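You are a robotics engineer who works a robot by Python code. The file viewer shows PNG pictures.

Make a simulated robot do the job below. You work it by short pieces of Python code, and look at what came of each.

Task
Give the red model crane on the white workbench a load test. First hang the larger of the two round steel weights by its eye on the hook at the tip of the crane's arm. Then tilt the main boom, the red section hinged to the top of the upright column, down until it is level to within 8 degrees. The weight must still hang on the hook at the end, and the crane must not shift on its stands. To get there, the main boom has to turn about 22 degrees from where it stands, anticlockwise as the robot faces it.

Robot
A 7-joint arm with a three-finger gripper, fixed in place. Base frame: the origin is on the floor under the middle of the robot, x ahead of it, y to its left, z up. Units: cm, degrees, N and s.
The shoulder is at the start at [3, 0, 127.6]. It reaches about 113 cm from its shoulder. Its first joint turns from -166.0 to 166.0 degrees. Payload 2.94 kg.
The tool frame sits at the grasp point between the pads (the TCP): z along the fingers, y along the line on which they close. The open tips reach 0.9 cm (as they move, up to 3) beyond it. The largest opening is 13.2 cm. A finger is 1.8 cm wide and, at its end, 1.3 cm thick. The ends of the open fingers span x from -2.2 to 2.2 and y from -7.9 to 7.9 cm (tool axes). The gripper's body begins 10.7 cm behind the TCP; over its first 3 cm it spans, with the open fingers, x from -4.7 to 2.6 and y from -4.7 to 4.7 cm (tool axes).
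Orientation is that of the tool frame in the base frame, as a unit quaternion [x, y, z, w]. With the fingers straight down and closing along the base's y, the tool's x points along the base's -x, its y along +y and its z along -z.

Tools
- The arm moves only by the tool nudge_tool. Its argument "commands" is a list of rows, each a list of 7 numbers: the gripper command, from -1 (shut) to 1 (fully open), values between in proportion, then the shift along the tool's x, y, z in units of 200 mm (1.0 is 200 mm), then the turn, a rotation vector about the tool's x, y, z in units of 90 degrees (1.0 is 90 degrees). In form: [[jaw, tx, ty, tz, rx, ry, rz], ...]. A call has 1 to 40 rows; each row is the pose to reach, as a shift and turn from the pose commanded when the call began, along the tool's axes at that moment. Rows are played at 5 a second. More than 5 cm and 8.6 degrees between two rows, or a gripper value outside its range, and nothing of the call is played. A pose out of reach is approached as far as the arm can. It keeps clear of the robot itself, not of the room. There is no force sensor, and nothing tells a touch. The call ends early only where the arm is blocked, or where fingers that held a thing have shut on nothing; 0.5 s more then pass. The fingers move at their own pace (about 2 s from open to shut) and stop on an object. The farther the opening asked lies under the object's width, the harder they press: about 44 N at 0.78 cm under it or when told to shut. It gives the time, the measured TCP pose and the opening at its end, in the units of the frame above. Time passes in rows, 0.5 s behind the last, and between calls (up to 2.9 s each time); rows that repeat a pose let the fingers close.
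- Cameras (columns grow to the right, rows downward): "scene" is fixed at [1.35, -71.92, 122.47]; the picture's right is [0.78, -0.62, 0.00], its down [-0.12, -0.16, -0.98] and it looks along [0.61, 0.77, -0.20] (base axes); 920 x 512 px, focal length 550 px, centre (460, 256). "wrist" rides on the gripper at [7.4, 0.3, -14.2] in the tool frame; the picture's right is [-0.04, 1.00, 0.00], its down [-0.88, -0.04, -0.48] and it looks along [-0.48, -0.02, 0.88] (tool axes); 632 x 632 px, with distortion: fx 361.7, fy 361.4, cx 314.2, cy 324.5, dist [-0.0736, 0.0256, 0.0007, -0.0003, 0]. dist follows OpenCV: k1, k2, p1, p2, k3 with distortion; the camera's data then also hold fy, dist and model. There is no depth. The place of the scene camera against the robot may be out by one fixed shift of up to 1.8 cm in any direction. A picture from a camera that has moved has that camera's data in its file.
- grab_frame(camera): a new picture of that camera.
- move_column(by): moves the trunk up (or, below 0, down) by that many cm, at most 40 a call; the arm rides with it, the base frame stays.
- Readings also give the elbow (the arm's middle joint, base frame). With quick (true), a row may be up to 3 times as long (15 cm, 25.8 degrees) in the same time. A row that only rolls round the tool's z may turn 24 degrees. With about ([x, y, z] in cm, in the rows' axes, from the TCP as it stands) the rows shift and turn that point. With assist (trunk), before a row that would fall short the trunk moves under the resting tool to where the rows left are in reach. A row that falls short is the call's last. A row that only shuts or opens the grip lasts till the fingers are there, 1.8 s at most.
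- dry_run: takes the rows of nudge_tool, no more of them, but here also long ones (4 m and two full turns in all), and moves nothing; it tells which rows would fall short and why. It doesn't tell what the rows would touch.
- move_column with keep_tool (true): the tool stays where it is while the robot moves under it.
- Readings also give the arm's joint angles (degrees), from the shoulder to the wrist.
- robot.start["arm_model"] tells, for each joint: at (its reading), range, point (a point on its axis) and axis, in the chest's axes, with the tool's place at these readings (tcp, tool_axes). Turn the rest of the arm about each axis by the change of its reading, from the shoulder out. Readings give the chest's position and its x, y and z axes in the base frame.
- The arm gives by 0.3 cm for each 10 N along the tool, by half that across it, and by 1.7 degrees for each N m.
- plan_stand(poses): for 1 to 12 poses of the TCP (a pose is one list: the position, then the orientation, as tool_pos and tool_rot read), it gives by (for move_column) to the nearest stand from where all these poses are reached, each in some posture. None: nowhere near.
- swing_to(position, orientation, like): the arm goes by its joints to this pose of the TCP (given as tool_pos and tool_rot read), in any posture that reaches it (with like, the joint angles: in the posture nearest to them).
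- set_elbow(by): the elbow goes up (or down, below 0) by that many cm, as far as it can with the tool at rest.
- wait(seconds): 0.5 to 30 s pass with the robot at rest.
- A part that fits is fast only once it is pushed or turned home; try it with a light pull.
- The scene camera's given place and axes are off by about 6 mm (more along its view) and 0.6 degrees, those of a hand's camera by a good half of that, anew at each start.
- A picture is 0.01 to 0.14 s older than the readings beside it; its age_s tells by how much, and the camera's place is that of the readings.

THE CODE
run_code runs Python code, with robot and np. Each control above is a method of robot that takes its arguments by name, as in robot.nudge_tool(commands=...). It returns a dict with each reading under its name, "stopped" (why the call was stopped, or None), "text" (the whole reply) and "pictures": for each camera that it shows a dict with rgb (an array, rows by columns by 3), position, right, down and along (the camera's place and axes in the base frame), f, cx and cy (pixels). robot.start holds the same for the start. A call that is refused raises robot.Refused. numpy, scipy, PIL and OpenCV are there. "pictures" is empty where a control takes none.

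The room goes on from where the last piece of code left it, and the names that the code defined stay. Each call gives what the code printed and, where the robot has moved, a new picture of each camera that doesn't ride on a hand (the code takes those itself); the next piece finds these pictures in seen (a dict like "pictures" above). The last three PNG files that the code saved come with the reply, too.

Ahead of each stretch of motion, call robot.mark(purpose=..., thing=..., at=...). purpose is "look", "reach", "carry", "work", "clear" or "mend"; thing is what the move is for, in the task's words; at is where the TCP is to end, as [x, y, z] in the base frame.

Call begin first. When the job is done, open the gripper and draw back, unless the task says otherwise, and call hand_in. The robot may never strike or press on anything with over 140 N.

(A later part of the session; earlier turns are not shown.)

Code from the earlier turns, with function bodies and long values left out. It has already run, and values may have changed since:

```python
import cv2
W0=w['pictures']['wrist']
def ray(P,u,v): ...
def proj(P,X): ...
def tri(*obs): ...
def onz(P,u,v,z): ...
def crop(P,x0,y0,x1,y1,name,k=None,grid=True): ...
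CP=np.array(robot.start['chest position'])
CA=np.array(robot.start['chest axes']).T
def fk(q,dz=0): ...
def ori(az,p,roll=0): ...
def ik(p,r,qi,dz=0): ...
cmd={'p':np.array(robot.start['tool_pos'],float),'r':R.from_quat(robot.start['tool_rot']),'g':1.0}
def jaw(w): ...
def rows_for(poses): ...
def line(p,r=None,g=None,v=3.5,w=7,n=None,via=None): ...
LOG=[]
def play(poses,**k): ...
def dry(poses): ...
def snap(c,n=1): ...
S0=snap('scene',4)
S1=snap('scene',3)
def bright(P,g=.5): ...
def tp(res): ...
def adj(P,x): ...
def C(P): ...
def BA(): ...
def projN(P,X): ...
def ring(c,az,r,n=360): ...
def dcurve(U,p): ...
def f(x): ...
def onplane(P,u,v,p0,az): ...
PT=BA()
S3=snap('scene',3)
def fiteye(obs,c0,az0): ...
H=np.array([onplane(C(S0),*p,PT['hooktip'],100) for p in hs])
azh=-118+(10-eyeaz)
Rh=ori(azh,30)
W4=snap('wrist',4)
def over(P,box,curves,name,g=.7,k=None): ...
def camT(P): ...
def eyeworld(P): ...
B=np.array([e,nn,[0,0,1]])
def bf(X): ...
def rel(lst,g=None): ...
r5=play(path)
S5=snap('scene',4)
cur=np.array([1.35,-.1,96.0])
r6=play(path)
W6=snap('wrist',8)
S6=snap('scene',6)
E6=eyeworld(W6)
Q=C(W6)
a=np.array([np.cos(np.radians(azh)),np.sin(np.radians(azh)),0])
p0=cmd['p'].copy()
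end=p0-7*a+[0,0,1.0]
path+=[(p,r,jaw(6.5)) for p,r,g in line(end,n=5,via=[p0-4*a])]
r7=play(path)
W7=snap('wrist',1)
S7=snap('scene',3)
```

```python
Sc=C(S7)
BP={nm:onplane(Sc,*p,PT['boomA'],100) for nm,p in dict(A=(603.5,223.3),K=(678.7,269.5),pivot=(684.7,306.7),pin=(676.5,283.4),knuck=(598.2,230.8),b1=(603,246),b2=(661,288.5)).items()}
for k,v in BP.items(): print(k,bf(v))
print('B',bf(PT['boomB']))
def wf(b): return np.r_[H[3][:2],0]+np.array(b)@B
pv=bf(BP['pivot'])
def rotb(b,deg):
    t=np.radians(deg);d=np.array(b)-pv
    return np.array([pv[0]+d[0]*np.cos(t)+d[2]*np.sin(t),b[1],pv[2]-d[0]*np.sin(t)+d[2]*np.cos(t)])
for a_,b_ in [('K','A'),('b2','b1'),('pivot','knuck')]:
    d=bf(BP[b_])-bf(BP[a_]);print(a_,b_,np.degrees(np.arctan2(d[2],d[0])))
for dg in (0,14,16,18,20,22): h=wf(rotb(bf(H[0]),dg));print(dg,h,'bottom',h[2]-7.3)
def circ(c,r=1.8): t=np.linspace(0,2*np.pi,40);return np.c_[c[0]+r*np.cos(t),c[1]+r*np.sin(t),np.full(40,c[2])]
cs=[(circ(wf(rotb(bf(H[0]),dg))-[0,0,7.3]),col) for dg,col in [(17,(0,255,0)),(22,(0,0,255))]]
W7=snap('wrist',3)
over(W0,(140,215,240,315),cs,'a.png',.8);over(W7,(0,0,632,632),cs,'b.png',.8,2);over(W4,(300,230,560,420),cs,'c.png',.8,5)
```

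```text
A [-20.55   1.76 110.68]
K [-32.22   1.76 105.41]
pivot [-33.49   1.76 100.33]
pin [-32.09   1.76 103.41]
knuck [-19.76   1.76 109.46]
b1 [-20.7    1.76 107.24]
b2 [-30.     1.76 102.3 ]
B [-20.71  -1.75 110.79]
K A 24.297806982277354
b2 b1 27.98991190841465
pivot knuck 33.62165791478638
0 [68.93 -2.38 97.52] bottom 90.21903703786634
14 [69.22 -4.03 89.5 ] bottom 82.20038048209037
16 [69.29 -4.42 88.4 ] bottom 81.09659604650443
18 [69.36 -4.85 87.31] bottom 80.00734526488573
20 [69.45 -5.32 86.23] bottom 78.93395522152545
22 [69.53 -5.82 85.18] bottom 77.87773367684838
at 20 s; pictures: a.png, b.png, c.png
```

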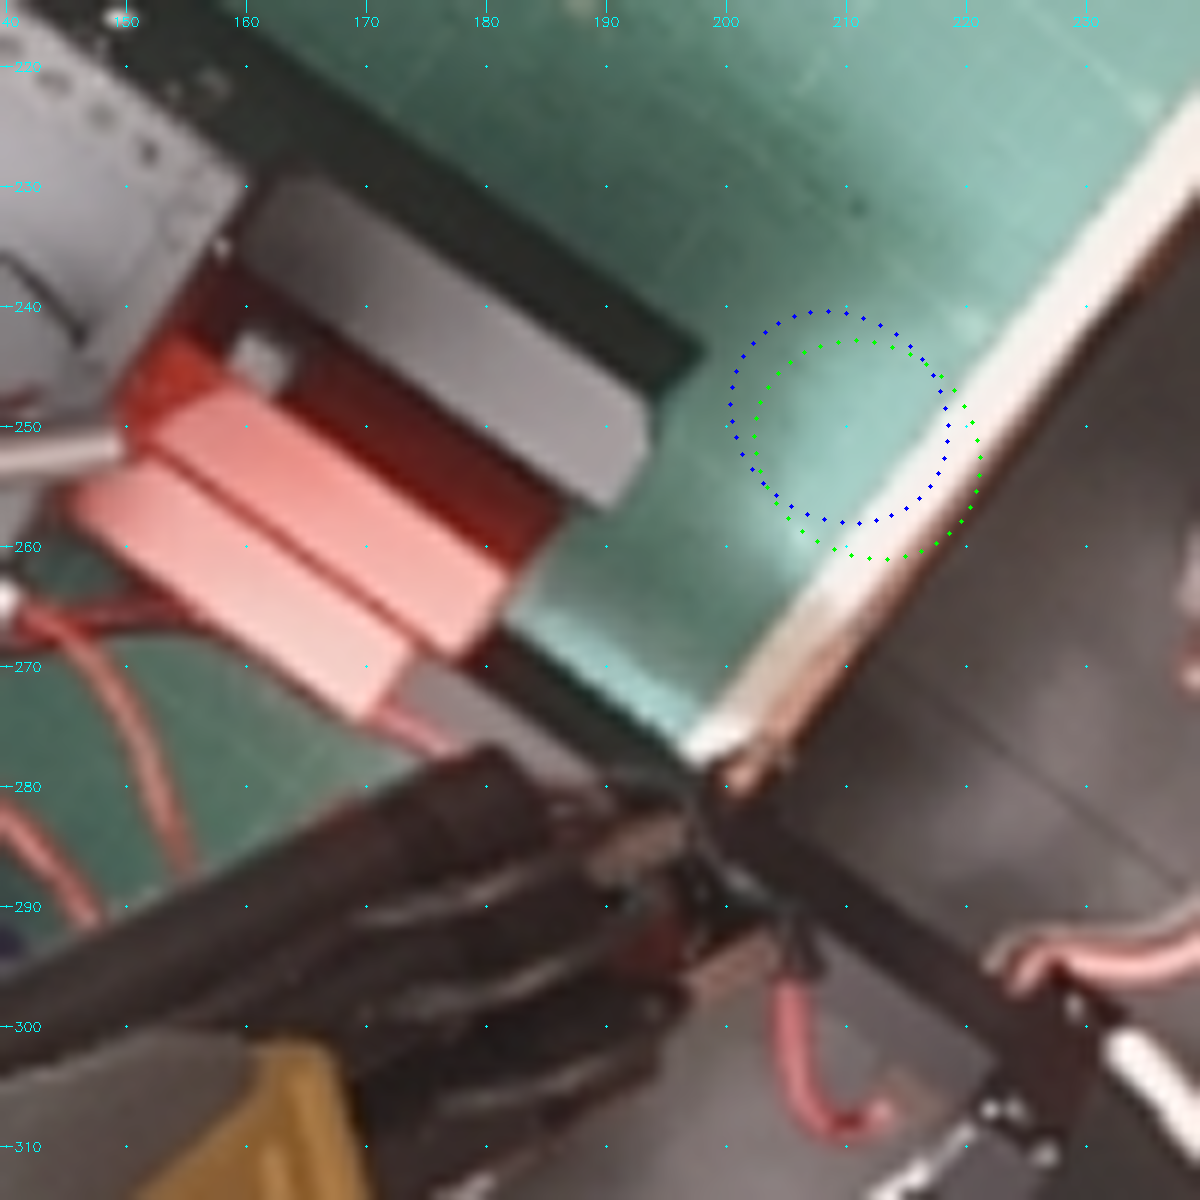

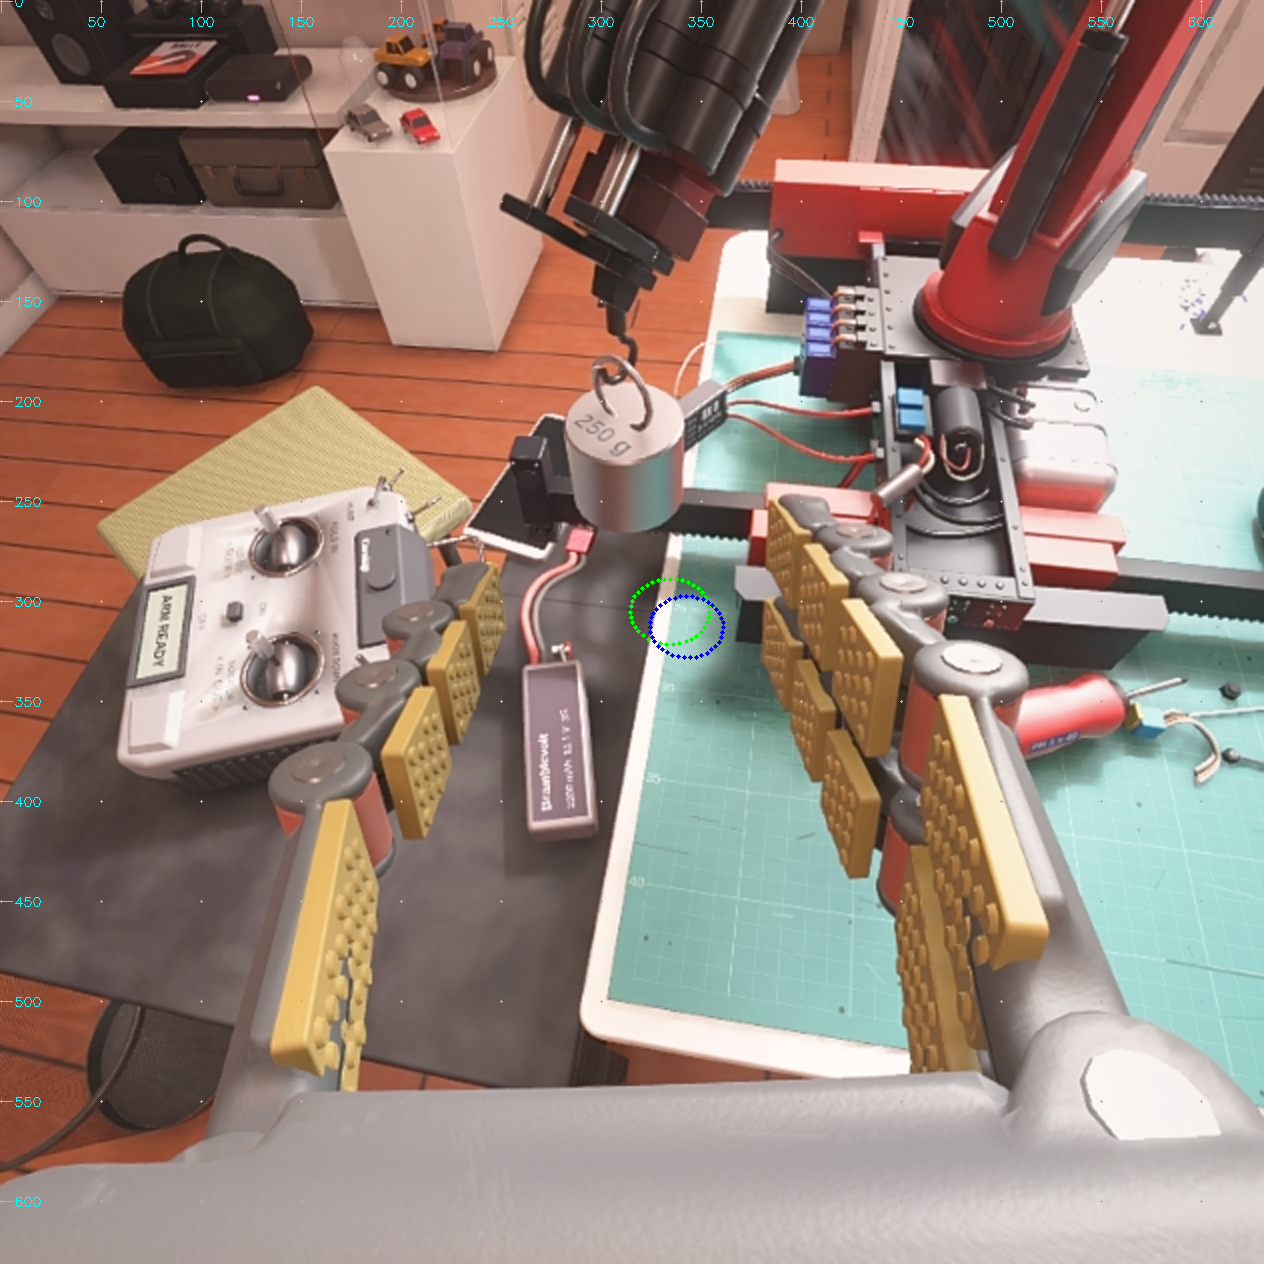

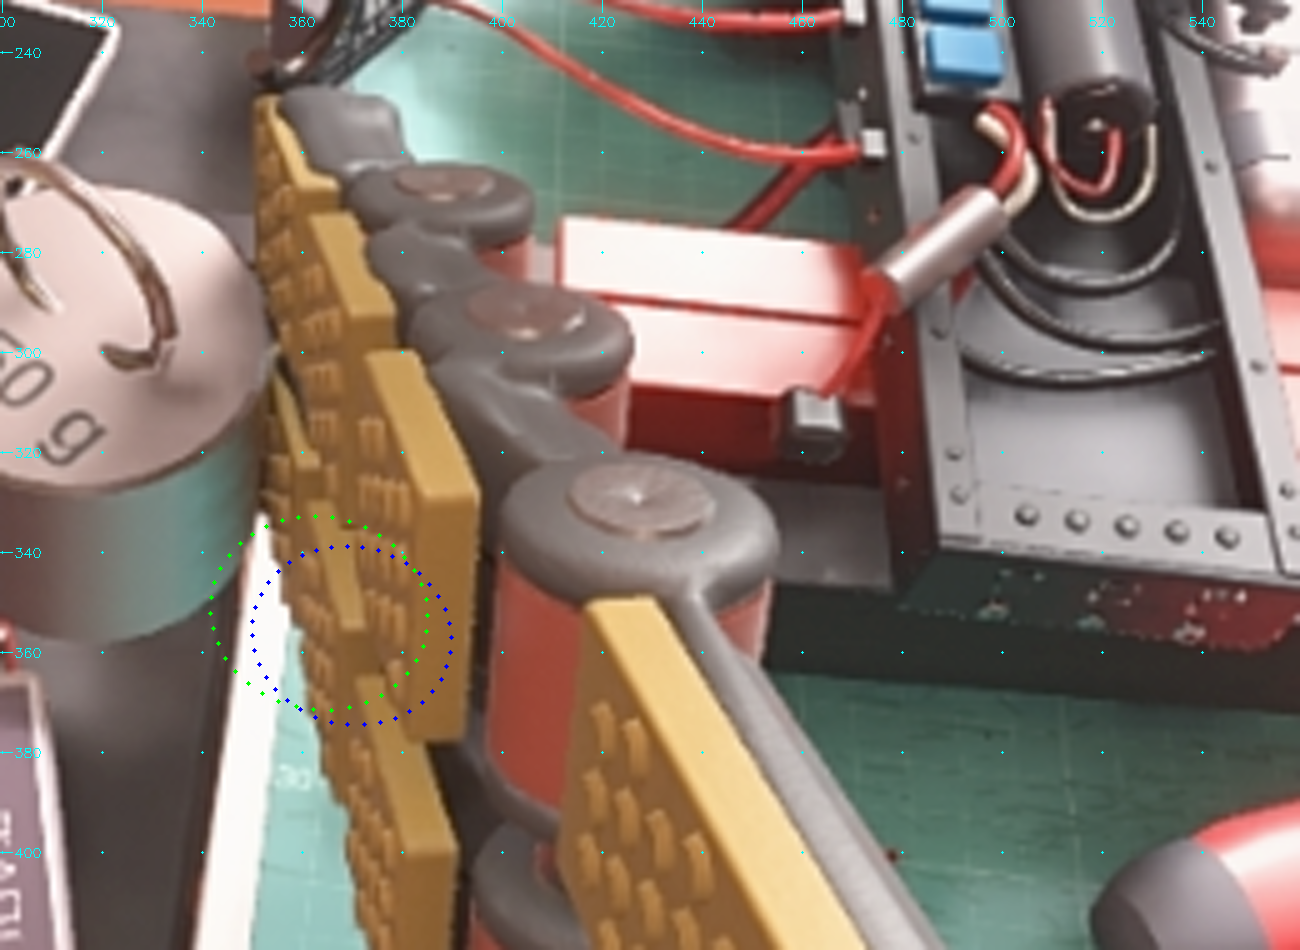

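```python
Rp=ori(-80,85);corner=np.array([-2.0,.65,2.75])
A_=bf(BP['A']);K_=bf(BP['K']);u=(A_-K_)/np.linalg.norm(A_-K_)
Qb=A_-1.9*u;Qb[1]=.4;Qb[2]+=.05
err=np.array([-.18,-.17,.19])
def tcp_for(b): return wf(b)-Rp.apply(corner)
Pa=tcp_for(Qb+[0,0,1.5])
path=line(Pa-err,Rp,-1,v=4,w=7,via=[cmd['p']+[-7,0,20],Pa+[-4,2,17]])
print(Pa,len(path));print(np.c_[[np.r_[bf(p+r.apply([0,0,3])),g] for p,r,g in path]])
print(robot.dry_run(commands=rows_for(path+[(tcp_for(rotb(Qb,d)),Rp,-1) for d in (0,10,24)]))['text'])
q=np.array(r7['joint angles'],float)
for p,r,g in path:
    q,e_=ik(p,r,q);print(q.round(0),fk(q)[2][5].round(0))
```

```text
[ 73.35 -26.01 114.36] 20
[[  4.22   4.47  93.36  -0.02]
 [  4.24   4.84  94.32  -0.04]
 [  4.17   5.37  95.86  -0.07]
 [  3.9    5.98  97.9   -0.12]
 [  3.3    6.56 100.34  -0.17]
 [  2.27   7.02 103.06  -0.23]
 [  0.78   7.3  105.91  -0.29]
 [ -1.17   7.36 108.75  -0.36]
 [ -3.52   7.16 111.43  -0.43]
 [ -6.21   6.73 113.85  -0.51]
 [ -9.15   6.07 115.88  -0.58]
 [-12.24   5.21 117.41  -0.65]
 [-15.35   4.18 118.3   -0.72]
 [-18.31   3.04 118.37  -0.79]
 [-20.82   1.9  117.51  -0.85]
 [-22.57   0.93 115.91  -0.9 ]
 [-23.53   0.25 114.1   -0.94]
 [-23.96  -0.16 112.56  -0.97]
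 [-24.12  -0.39 111.55  -0.99]
 [-24.16  -0.46 111.19  -1.  ]]
every row is in reach
[ -21.   32.   40.  103. -123.   57.   -5.] [ 42.  15. 108.]
[ -21.   30.   40.  104. -121.   55.   -5.] [ 42.  15. 110.]
[ -21.   28.   38.  106. -119.   53.   -7.] [ 42.  15. 112.]
[ -20.   25.   36.  108. -116.   49.   -9.] [ 43.  15. 115.]
[ -19.   21.   34.  111. -112.   45.  -13.] [ 43.  14. 119.]
[ -17.   18.   30.  114. -106.   41.  -19.] [ 44.  13. 123.]
[-15.  16.  25. 116. -98.  36. -27.] [ 46.  11. 127.]
[-11.  15.  19. 117. -87.  32. -39.] [ 48.   9. 131.]
[ -7.  15.  13. 117. -72.  30. -55.] [ 50.   6. 135.]
[ -3.  17.   8. 115. -56.  30. -72.] [ 52.   2. 139.]
[  2.  19.   4. 111. -41.  33. -87.] [ 55.  -1. 142.]
[  6.  22.   2. 106. -30.  37. -99.] [ 58.  -6. 144.]
[   9.   25.   -0.  100.  -22.   43. -107.] [ 61. -10. 146.]
[  12.   30.   -2.   93.  -16.   48. -112.] [ 64. -14. 147.]
[  15.   35.   -3.   87.  -12.   52. -115.] [ 67. -17. 146.]
[  17.   40.   -4.   81.  -10.   56. -116.] [ 70. -20. 145.]
[  18.   44.   -4.   77.   -8.   58. -116.] [ 71. -22. 144.]
[  18.   46.   -4.   75.   -6.   60. -116.] [ 72. -23. 142.]
[  18.   48.   -5.   73.   -5.   61. -116.] [ 73. -23. 141.]
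[  19.   48.   -5.   73.   -5.   61. -116.] [ 73. -24. 141.]
at 20 s; pictures: scene
```

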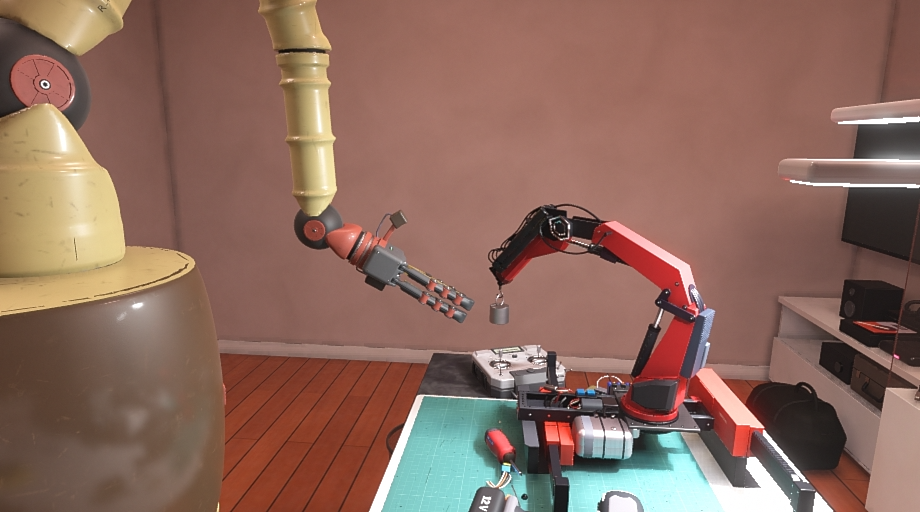

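```python
path=line(Pa-err,Rp,-1,v=4.2,w=7,via=[cmd['p']+[-12,0,25],Pa+[-7,1,19]])
print(np.c_[[np.r_[bf(p+r.apply([0,0,3])),g] for p,r,g in path]][4:16])
t=robot.dry_run(commands=rows_for(path))['text'];print(t)
if t.startswith('every'):
    robot.mark(purpose='reach',thing='main boom',at=[float(v) for v in Pa])
    r8=play(path);W8=snap('wrist',3);S8=snap('scene',4)
    p8,R8=tp(r8)
    cs=[(np.array([p8+R8.apply(corner)]),(0,255,0)),(np.array([wf(Qb),wf(A_),wf(K_),wf(A_*[1,-1,1]),wf(K_*[1,-1,1])]),(0,0,255))]
    over(W8,(0,0,632,632),cs,'a.png',1,2);over(S8,(570,170,700,290),cs,'b.png',.9)
```

```text
[[  3.9    7.61 100.2   -0.16]
 [  3.24   8.57 103.    -0.21]
 [  2.15   9.39 106.06  -0.27]
 [  0.54   9.97 109.21  -0.34]
 [ -1.6   10.21 112.28  -0.4 ]
 [ -4.22  10.07 115.07  -0.47]
 [ -7.22   9.54 117.43  -0.54]
 [-10.48   8.63 119.18  -0.61]
 [-13.81   7.39 120.18  -0.68]
 [-16.99   5.89 120.29  -0.74]
 [-19.74   4.29 119.47  -0.8 ]
 [-21.78   2.79 117.88  -0.86]]
every row is in reach
clock: 24.6
tool_pos: [73.18, -26.22, 114.27]
tool_rot: [0.765, -0.643, 0.032, 0.029]
grip_width: 0.0
joint angles: [19.0, 46.8, -4.5, 74.9, -5.0, 60.3, -116.5]
elbow: [35.68, -11.0, 156.62]
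joints allow a turn about the tool's z of: [280.0, -50.0]
trunk travel left (down, up): [-33.9, 20.1]
chest position: [0.91, -0.12, 127.47]
chest axes: [[1.0, 0.0, -0.0061], [0.0, 1.0, 0.0011], [0.0061, -0.0011, 1.0]]
stopped None err [-0.35 -0.38  0.1 ] [ 0.02  0.19 -0.1 ]
at 25 s; pictures: scene, a.png, b.png
```

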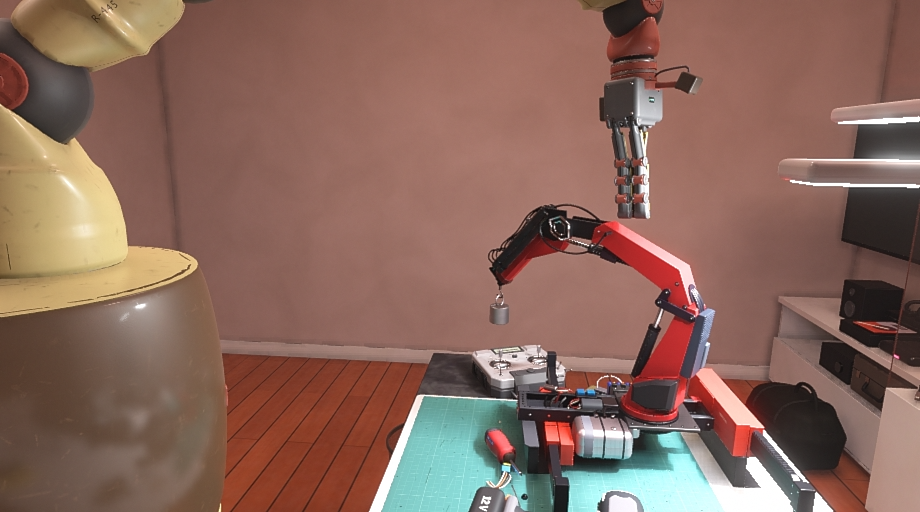

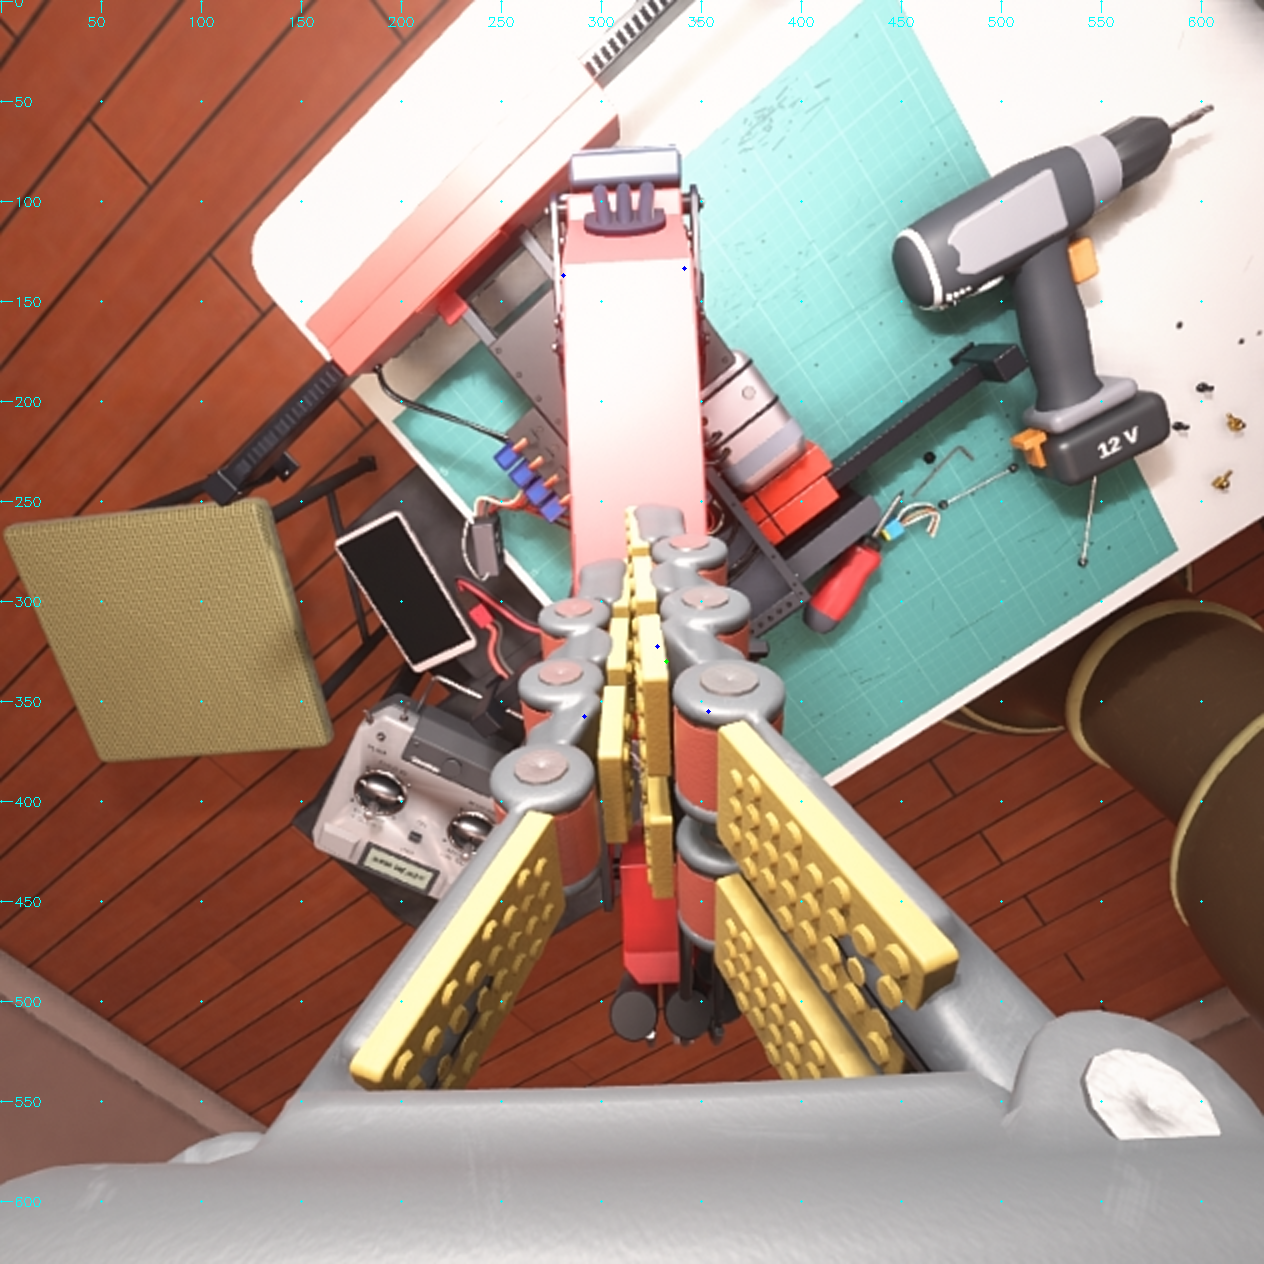

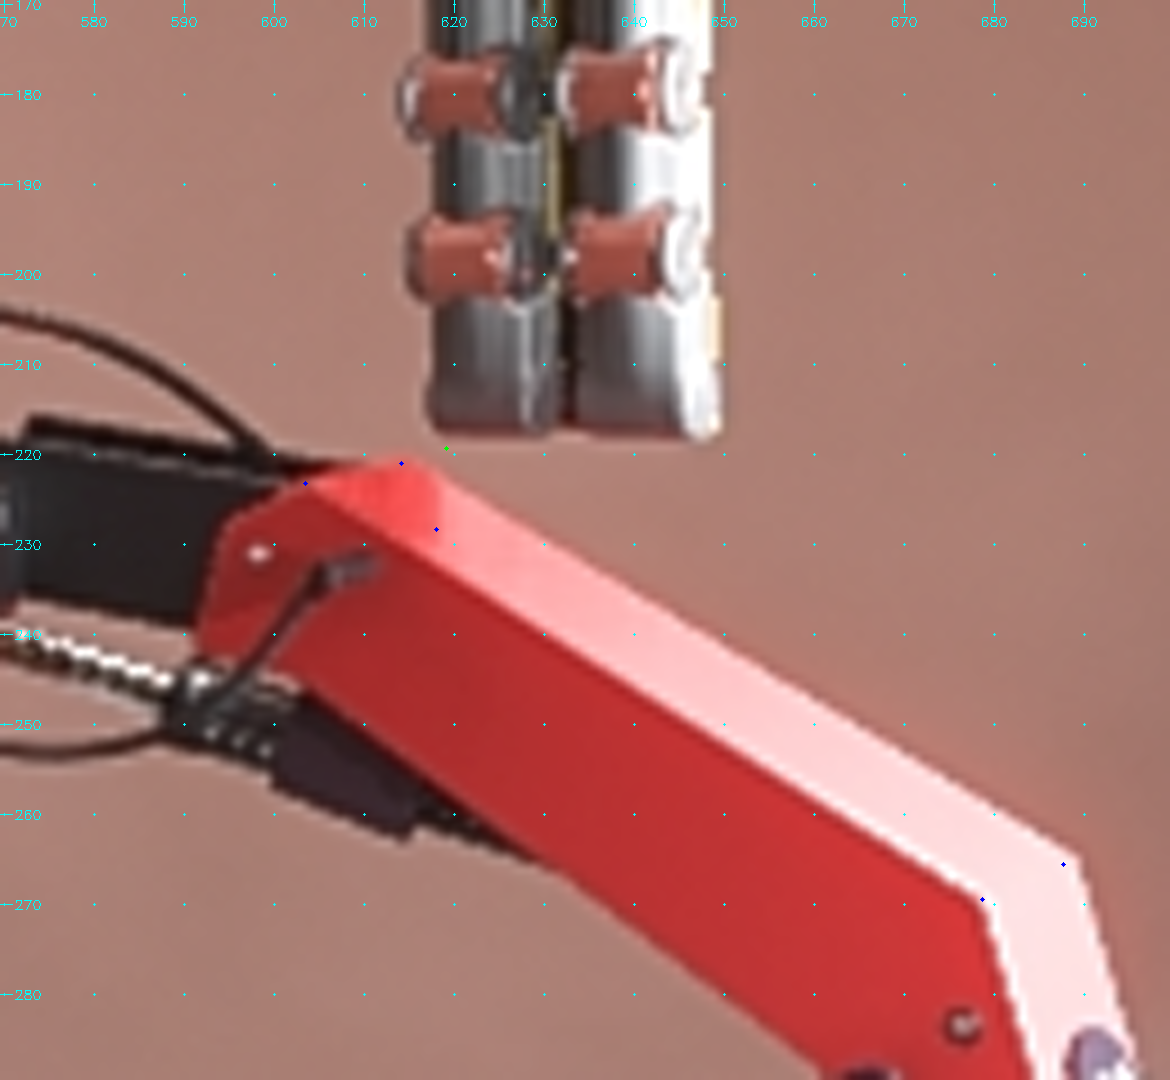

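```python
path=rel([(.05,0,-.5),(.15,0,-1.15),(.22,0,-1.6),(.28,0,-1.9),(.36,0,-2.15),(.45,0,-2.35)])
c8=cmd['p'].copy()
robot.mark(purpose='work',thing='main boom',at=[float(v) for v in tcp_for(rotb(Qb,21))])
r9=play(path);S9=snap('scene',4);W9=snap('wrist',2)
def track(P0,P1,uv,h=9,s=14,guess=(0,0)):
    g=lambda P:cv2.resize(cv2.cvtColor(P['rgb'],cv2.COLOR_RGB2GRAY),None,fx=4,fy=4,interpolation=cv2.INTER_CUBIC)
    a,b=g(P0),g(P1);u,v=[int(4*t) for t in uv];h*=4;s*=4;gu,gv=[int(4*t) for t in guess]
    m=cv2.matchTemplate(b[v+gv-h-s:v+gv+h+s,u+gu-h-s:u+gu+h+s],a[v-h:v+h,u-h:u+h],cv2.TM_CCOEFF_NORMED);_,mx,_,l=cv2.minMaxLoc(m)
    return ((l[0]-s+gu)/4,(l[1]-s+gv)/4,round(mx,2))
marks=dict(tip=(494,268),knuck=(600,229),K=(682,268),column=(706,318),chassis=(527,414),rear=(738,452),foot=(560,482),stand=(738,482))
for k,uv in marks.items(): print(k,track(S8,S9,uv))
crop(S9,470,170,830,512,'a.png',3)
```

```text
clock: 26.1
tool_pos: [73.29, -26.0, 112.77]
tool_rot: [0.766, -0.641, 0.034, 0.028]
grip_width: 0.0
joint angles: [18.7, 47.6, -3.8, 74.7, -5.1, 58.9, -116.3]
elbow: [36.08, -11.26, 155.76]
joints allow a turn about the tool's z of: [280.0, -50.0]
trunk travel left (down, up): [-33.9, 20.1]
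chest position: [0.55, -0.23, 127.4]
chest axes: [[1.0, -0.0003, -0.0038], [0.0003, 1.0, 0.0014], [0.0038, -0.0014, 1.0]]
stopped None err [-0.16 -0.61  0.95] [-0.04 -0.05  0.16]
tip (-0.25, 0.25, 0.98)
knuck (-0.25, 0.25, 0.97)
K (0.0, 0.0, 1.0)
column (0.0, 0.0, 1.0)
chassis (0.0, 0.0, 1.0)
rear (0.0, 0.0, 1.0)
foot (0.0, 0.0, 1.0)
stand (0.0, 0.0, 1.0)
at 26 s; pictures: scene, a.png
```

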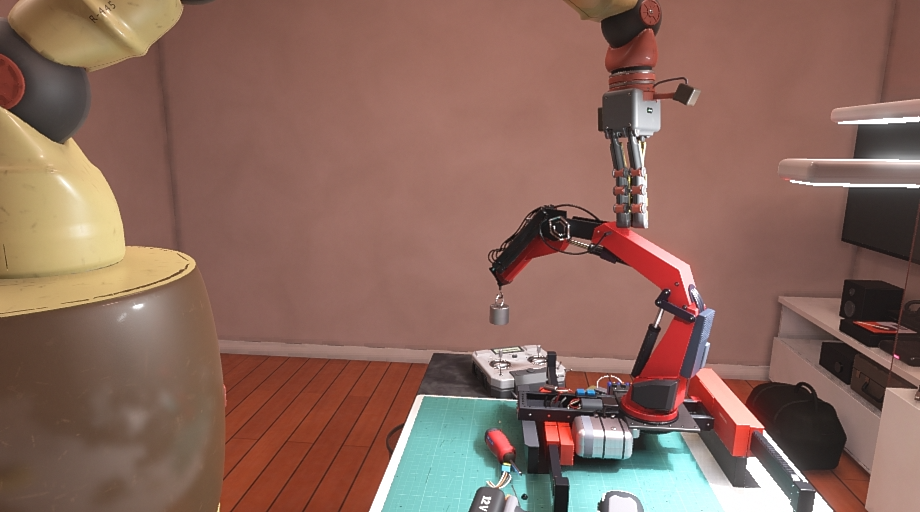

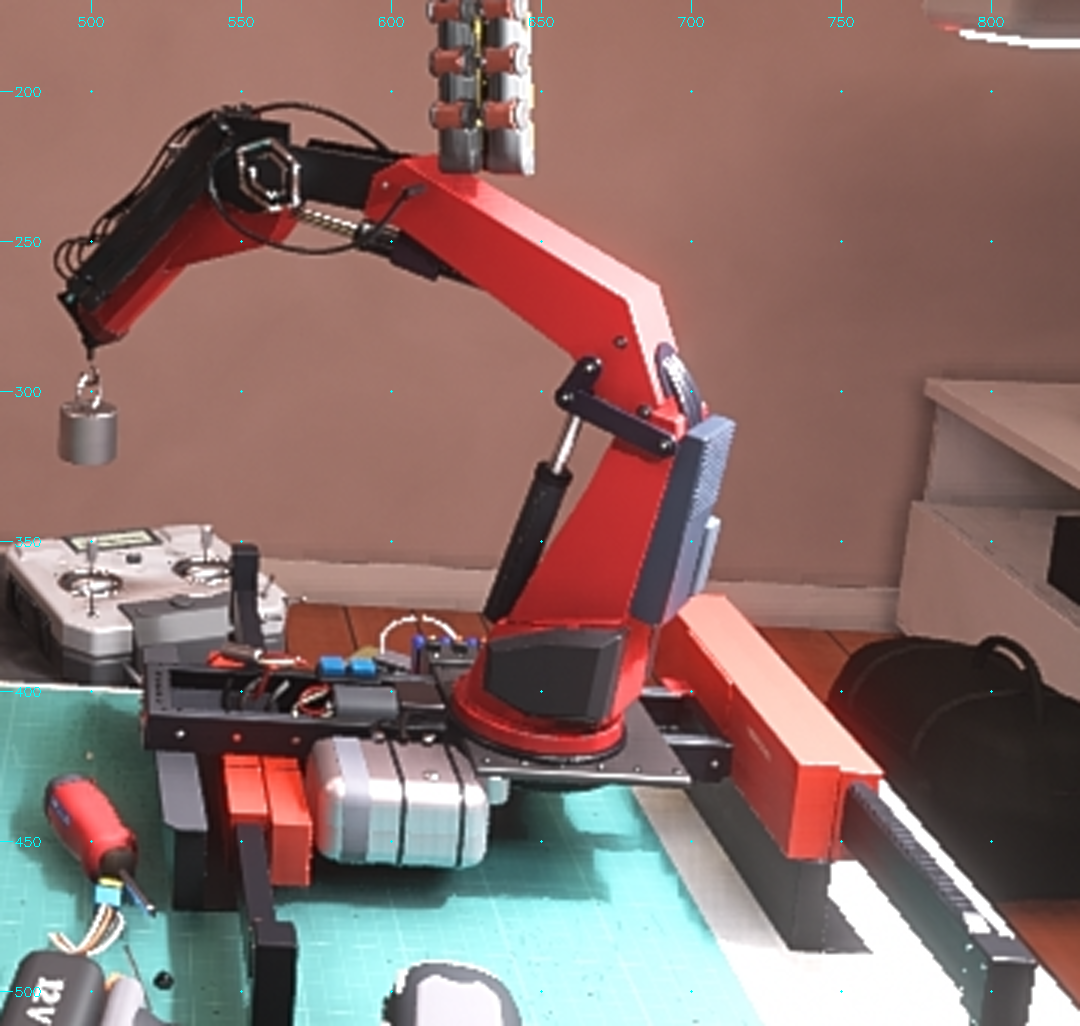

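```python
def fk2(res):
    p,r,_=fk(np.array(res['joint angles'],float));Mc=np.array(res['chest axes']).T
    loc=np.linalg.solve(CA,p-CP);return np.array(res['chest position'])+Mc@loc,p
for i,res in enumerate([robot.start]+LOG):
    a_,b_=fk2(res);print(i,np.array(res['tool_pos'])-a_,a_-b_,np.array(res['chest axes'][2])[:2]*1000,res['chest position'])
Q=dict(W9);Q['rgb']=W9['rgb'][::-1,::-1].copy()
crop(Q,631-265,631-465,631-145,631-335,'a.png',grid=False);crop(S9,585,190,665,260,'b.png')
crop(S9,635,270,725,385,'c.png')
```

```text
0 [ 0.64  0.36 -0.3 ] [ 0. -0.  0.] [4.1 2. ] [0.53, 0.18, 127.41]
1 [ 0.57  0.27 -0.32] [0.09 0.08 0.02] [5.1 2.6] [0.64, 0.28, 127.48]
2 [ 0.3   0.25 -0.28] [ 0.14 -0.07  0.01] [5.7 1.7] [0.74, 0.11, 127.5]
3 [ 0.27  0.17 -0.32] [ 0.1  -0.08  0.03] [5.3 1.4] [0.69, 0.08, 127.5]
4 [ 0.46  0.3  -0.38] [ 0.12 -0.05  0.  ] [5.3 1.9] [0.69, 0.14, 127.49]
5 [ 0.4   0.31 -0.45] [ 0.13 -0.05  0.  ] [5.4 1.9] [0.7, 0.14, 127.5]
6 [ 0.45  0.15 -0.29] [ 0.07  0.01 -0.02] [4.8 1.8] [0.62, 0.2, 127.44]
7 [ 0.44  0.24 -0.31] [ 0.01  0.05 -0.01] [4.4 2.3] [0.55, 0.26, 127.42]
8 [ 0.28  0.2  -0.26] [ 0.35 -0.28 -0.17] [ 6.1 -1.1] [0.91, -0.12, 127.47]
9 [ 0.35  0.28 -0.27] [ 0.01 -0.4  -0.08] [ 3.8 -1.4] [0.55, -0.23, 127.4]
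at 26 s; pictures: a.png, b.png, c.png
```

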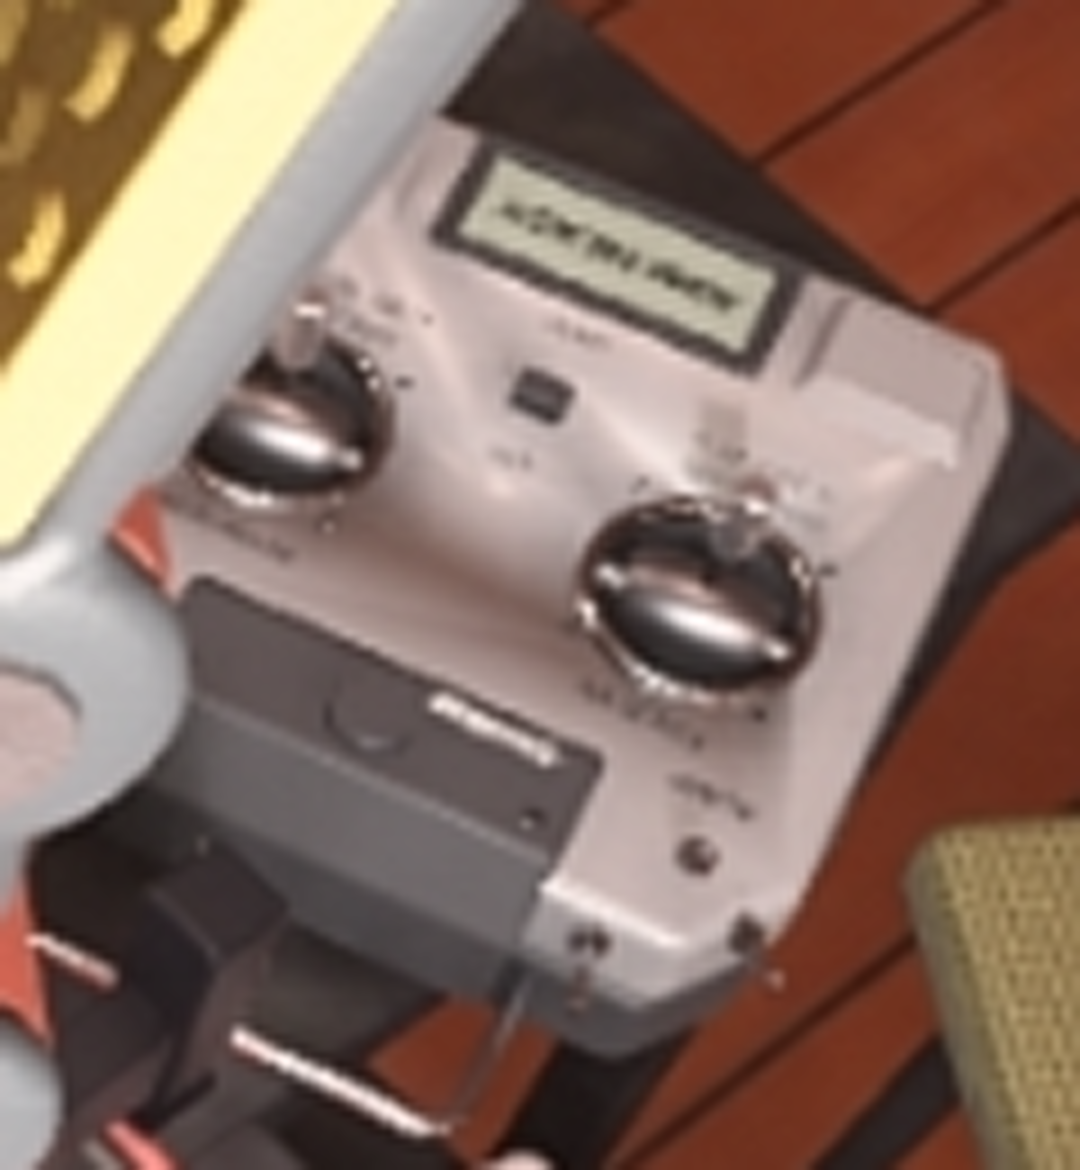

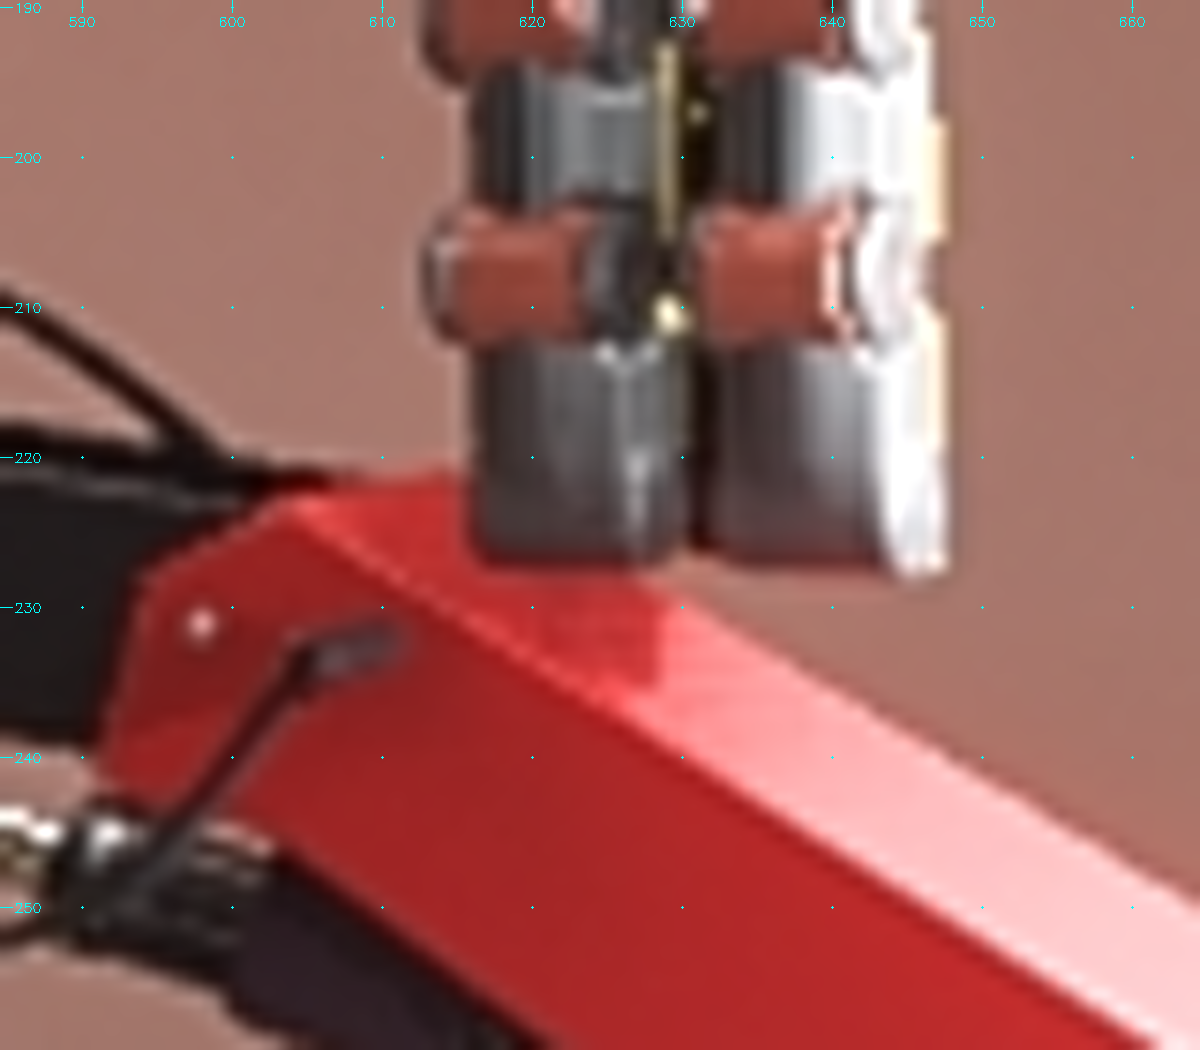

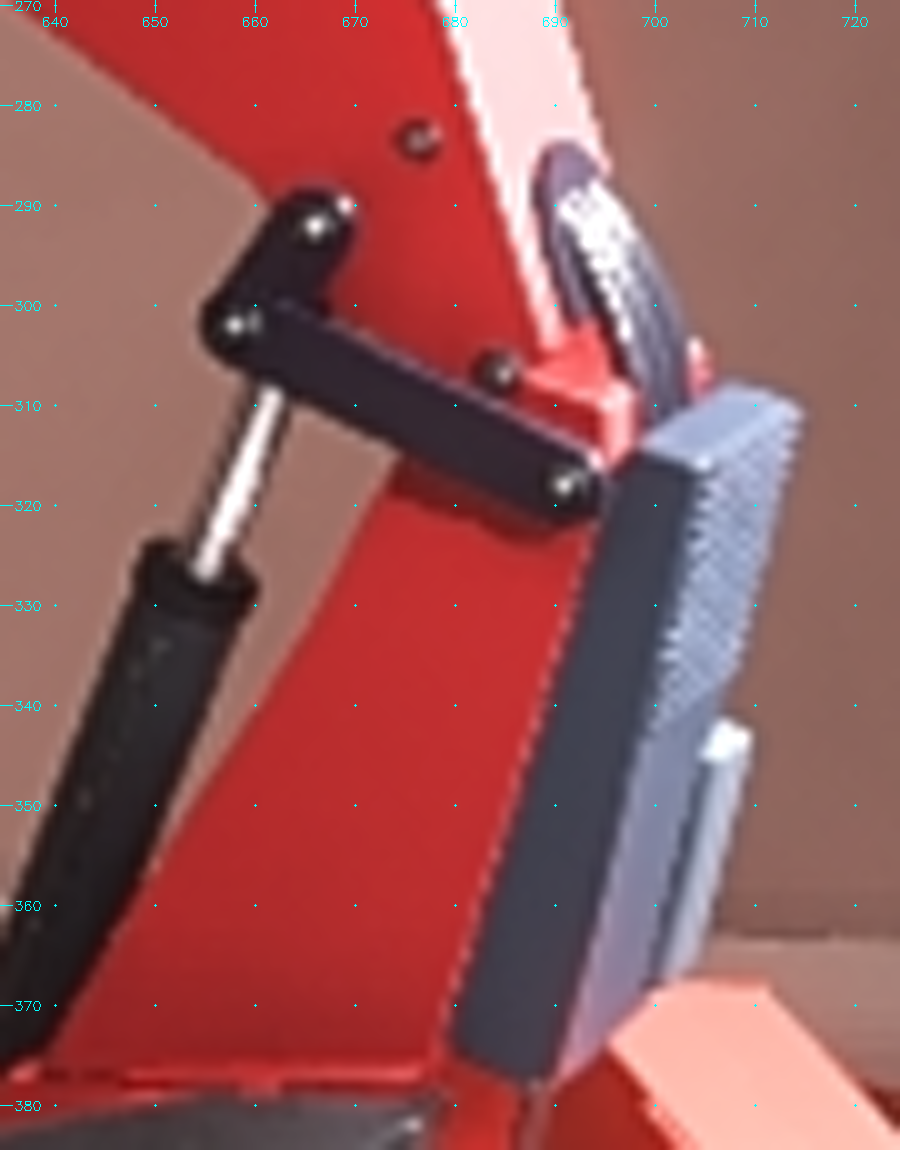

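```python
path=rel([(.09,0,-.19),(.18,0,-.38),(.27,0,-.57),(.35,0,-.75)])
r10=play(path);S10=snap('scene',4)
for k,uv in marks.items(): print(k,track(S8,S10,uv))
crop(S10,470,170,830,512,'a.png',3)
```

```text
clock: 27.1
tool_pos: [73.25, -25.97, 112.75]
tool_rot: [0.766, -0.641, 0.034, 0.027]
grip_width: 0.0
joint angles: [18.6, 47.8, -3.8, 74.5, -5.1, 58.8, -116.2]
elbow: [36.18, -11.22, 155.92]
joints allow a turn about the tool's z of: [280.0, -50.0]
trunk travel left (down, up): [-33.9, 20.1]
chest position: [0.33, -0.28, 127.56]
chest axes: [[1.0, -0.0003, -0.0022], [0.0003, 1.0, 0.0019], [0.0022, -0.0019, 1.0]]
stopped None err [-0.14 -0.92  1.68] [ 0.05 -0.12  0.16]
tip (0.0, 1.25, 0.99)
knuck (-0.5, 0.5, 0.94)
K (-0.25, 0.25, 0.99)
column (0.0, 0.0, 0.99)
chassis (0.0, 0.0, 0.99)
rear (0.0, 0.0, 0.99)
foot (0.0, 0.0, 0.99)
stand (0.0, 0.0, 1.0)
at 27 s; pictures: scene, a.png
```

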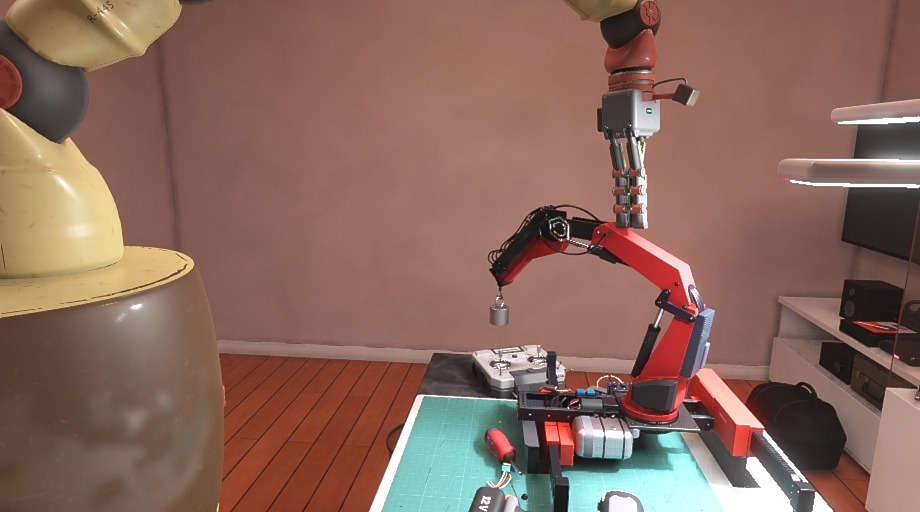

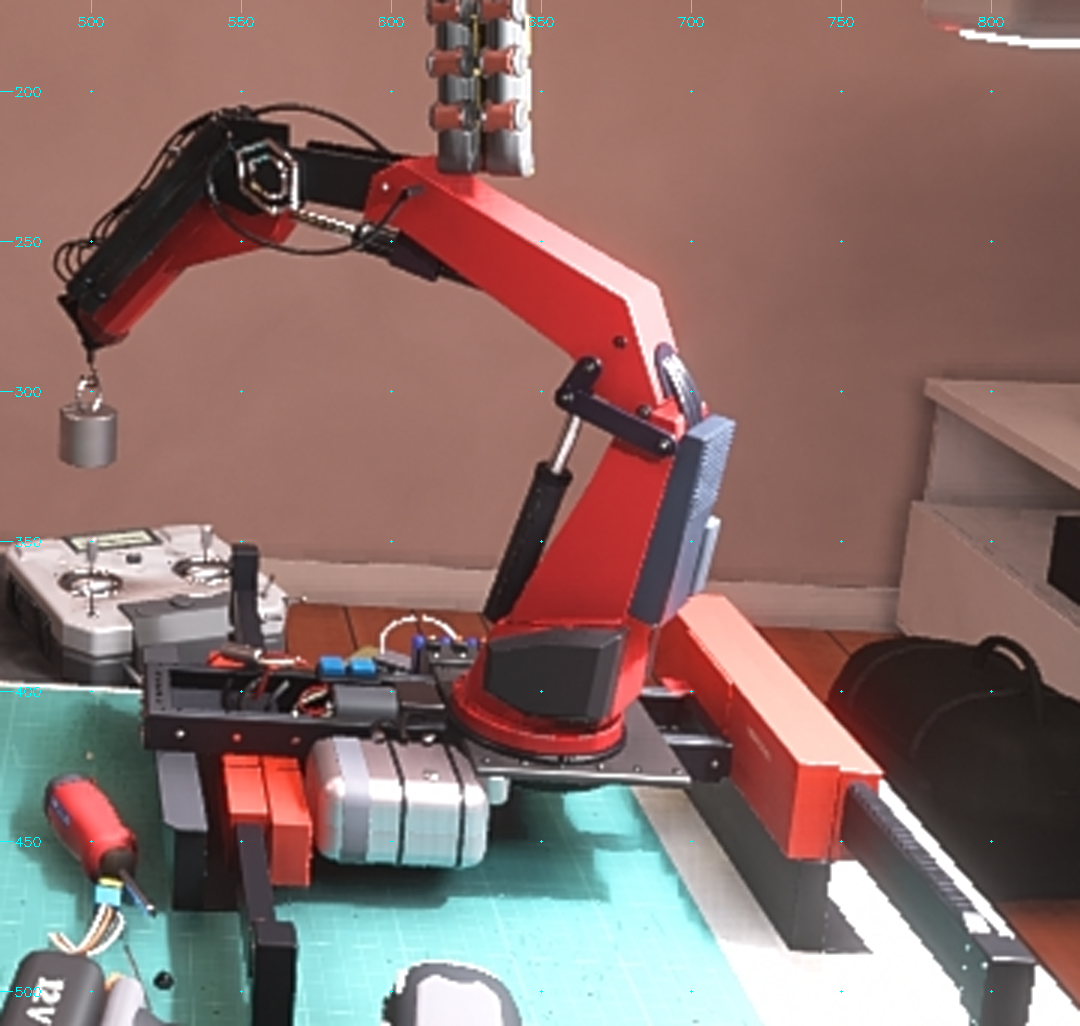

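```python
def sub(P0,P1,box):
    x0,y0,x1,y1=box
    g=lambda P:cv2.cvtColor(P['rgb'],cv2.COLOR_RGB2GRAY)[y0:y1,x0:x1].astype(np.float32)
    M=np.eye(2,3,dtype=np.float32)
    cv2.findTransformECC(g(P0),g(P1),M,cv2.MOTION_TRANSLATION,(3,100,1e-6),None,3);return M[:,2]
g_=robot.grab_frame(camera='wrist');print({k:v for k,v in g_.items() if k!='pictures'});W10=g_['pictures']['wrist']
print(W8['position'],W9['position'],W10['position'])
S10b=snap('scene',4)
for n,P in dict(S1=S1,S3=S3,S5=S5,S6=S6,S7=S7,S8=S8,S9=S9,S10=S10,S10b=S10b).items():
    print(n,'tip',sub(S0,P,(484,235,535,272)),'elbow',sub(S0,P,(535,198,595,258)),'K',sub(S0,P,(660,250,700,284)),'col',sub(S0,P,(675,322,725,380)))
```

```text
{'stopped': None, 'text': 'taken', 'taken': ''}
[ 74.1  -32.4  129.01] [ 74.13 -32.21 127.58] [ 74.18 -32.2  127.44]
S1 tip [0. 0.] elbow [-0.03 -0.01] K [ 0.   -0.01] col [ 0.   -0.02]
S3 tip [0.05 0.05] elbow [-0.   -0.02] K [-0.01 -0.  ] col [ 0.01 -0.02]
S5 tip [ 0.3  -0.09] elbow [ 0.1  -0.06] K [-0.02 -0.02] col [-0.03 -0.03]
S6 tip [ 0.28 -0.09] elbow [ 0.12 -0.05] K [-0.04 -0.01] col [-0.01 -0.05]
S7 tip [0.34 0.17] elbow [0.03 0.1 ] K [-0.06  0.03] col [-0.01 -0.06]
S8 tip [0.36 0.23] elbow [-0.04  0.13] K [-0.08  0.05] col [-0.01 -0.01]
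S9 tip [0.29 0.6 ] elbow [-0.21  0.4 ] K [-0.13  0.08] col [-0.04 -0.02]
S10 tip [0.18 1.43] elbow [-0.46  0.87] K [-0.32  0.19] col [-0.14 -0.08]
S10b tip [0.19 1.42] elbow [-0.48  0.84] K [-0.32  0.18] col [-0.14 -0.08]
at 27 s; pictures: none, as the robot has not moved
```

```python
rw=robot.wait(seconds=1.0);print(rw['text']);S11=snap('scene',4)
def rep(P): print('tip',sub(S0,P,(484,235,535,272)),'elbow',sub(S0,P,(535,198,595,258)),'K',sub(S0,P,(660,250,700,284)),'col',sub(S0,P,(675,322,725,380)))
rep(S11)
```

```text
clock: 28.1
tool_pos: [73.26, -25.95, 112.74]
tool_rot: [0.766, -0.641, 0.034, 0.027]
grip_width: 0.0
joint angles: [18.6, 48.0, -3.8, 74.3, -5.2, 59.0, -116.2]
elbow: [36.34, -11.39, 155.76]
trunk travel left (down, up): [-33.9, 20.1]
chest position: [0.28, -0.29, 127.56]
chest axes: [[1.0, -0.0001, -0.0018], [0.0001, 1.0, 0.002], [0.0018, -0.002, 1.0]]
tip [0.17 1.57] elbow [-0.52  0.97] K [-0.43  0.13] col [-0.17 -0.14]
at 28 s; pictures: scene
```

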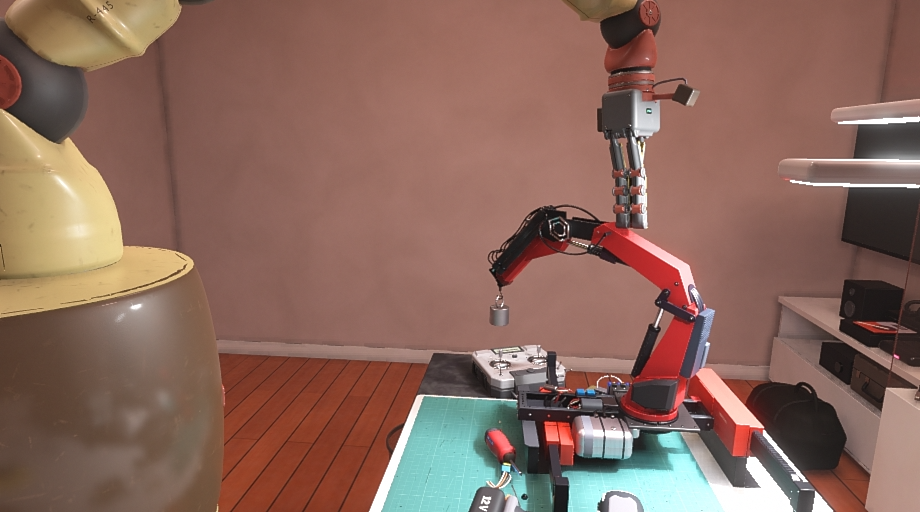

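```python
path=rel([(.06,0,-.2),(.12,0,-.4),(.18,0,-.6),(.25,0,-.8)])
r12=play(path);S12=snap('scene',4);rep(S12)
for k,uv in marks.items(): print(k,track(S8,S12,uv))
```

```text
clock: 29.1
tool_pos: [73.4, -25.88, 112.63]
tool_rot: [0.766, -0.641, 0.035, 0.026]
grip_width: 0.0
joint angles: [18.5, 48.3, -3.8, 74.0, -5.1, 59.0, -116.2]
elbow: [36.45, -11.22, 155.32]
joints allow a turn about the tool's z of: [280.0, -50.0]
trunk travel left (down, up): [-33.9, 20.1]
chest position: [0.11, -0.21, 127.57]
chest axes: [[1.0, -0.0003, -0.0001], [0.0003, 1.0, 0.002], [0.0001, -0.002, 1.0]]
stopped None err [ 0.05 -1.08  2.36] [ 0.06 -0.28  0.17]
tip [0.08 2.12] elbow [-0.83  1.34] K [-0.53  0.29] col [-0.27 -0.2 ]
tip (-0.25, 2.0, 0.99)
knuck (-0.75, 1.0, 0.94)
K (-0.75, 0.0, 0.99)
column (-0.25, -0.25, 0.98)
chassis (-0.5, 0.0, 0.95)
rear (0.0, 0.0, 0.96)
foot (0.0, -0.25, 0.97)
stand (0.0, 0.0, 1.0)
at 29 s; pictures: scene
```

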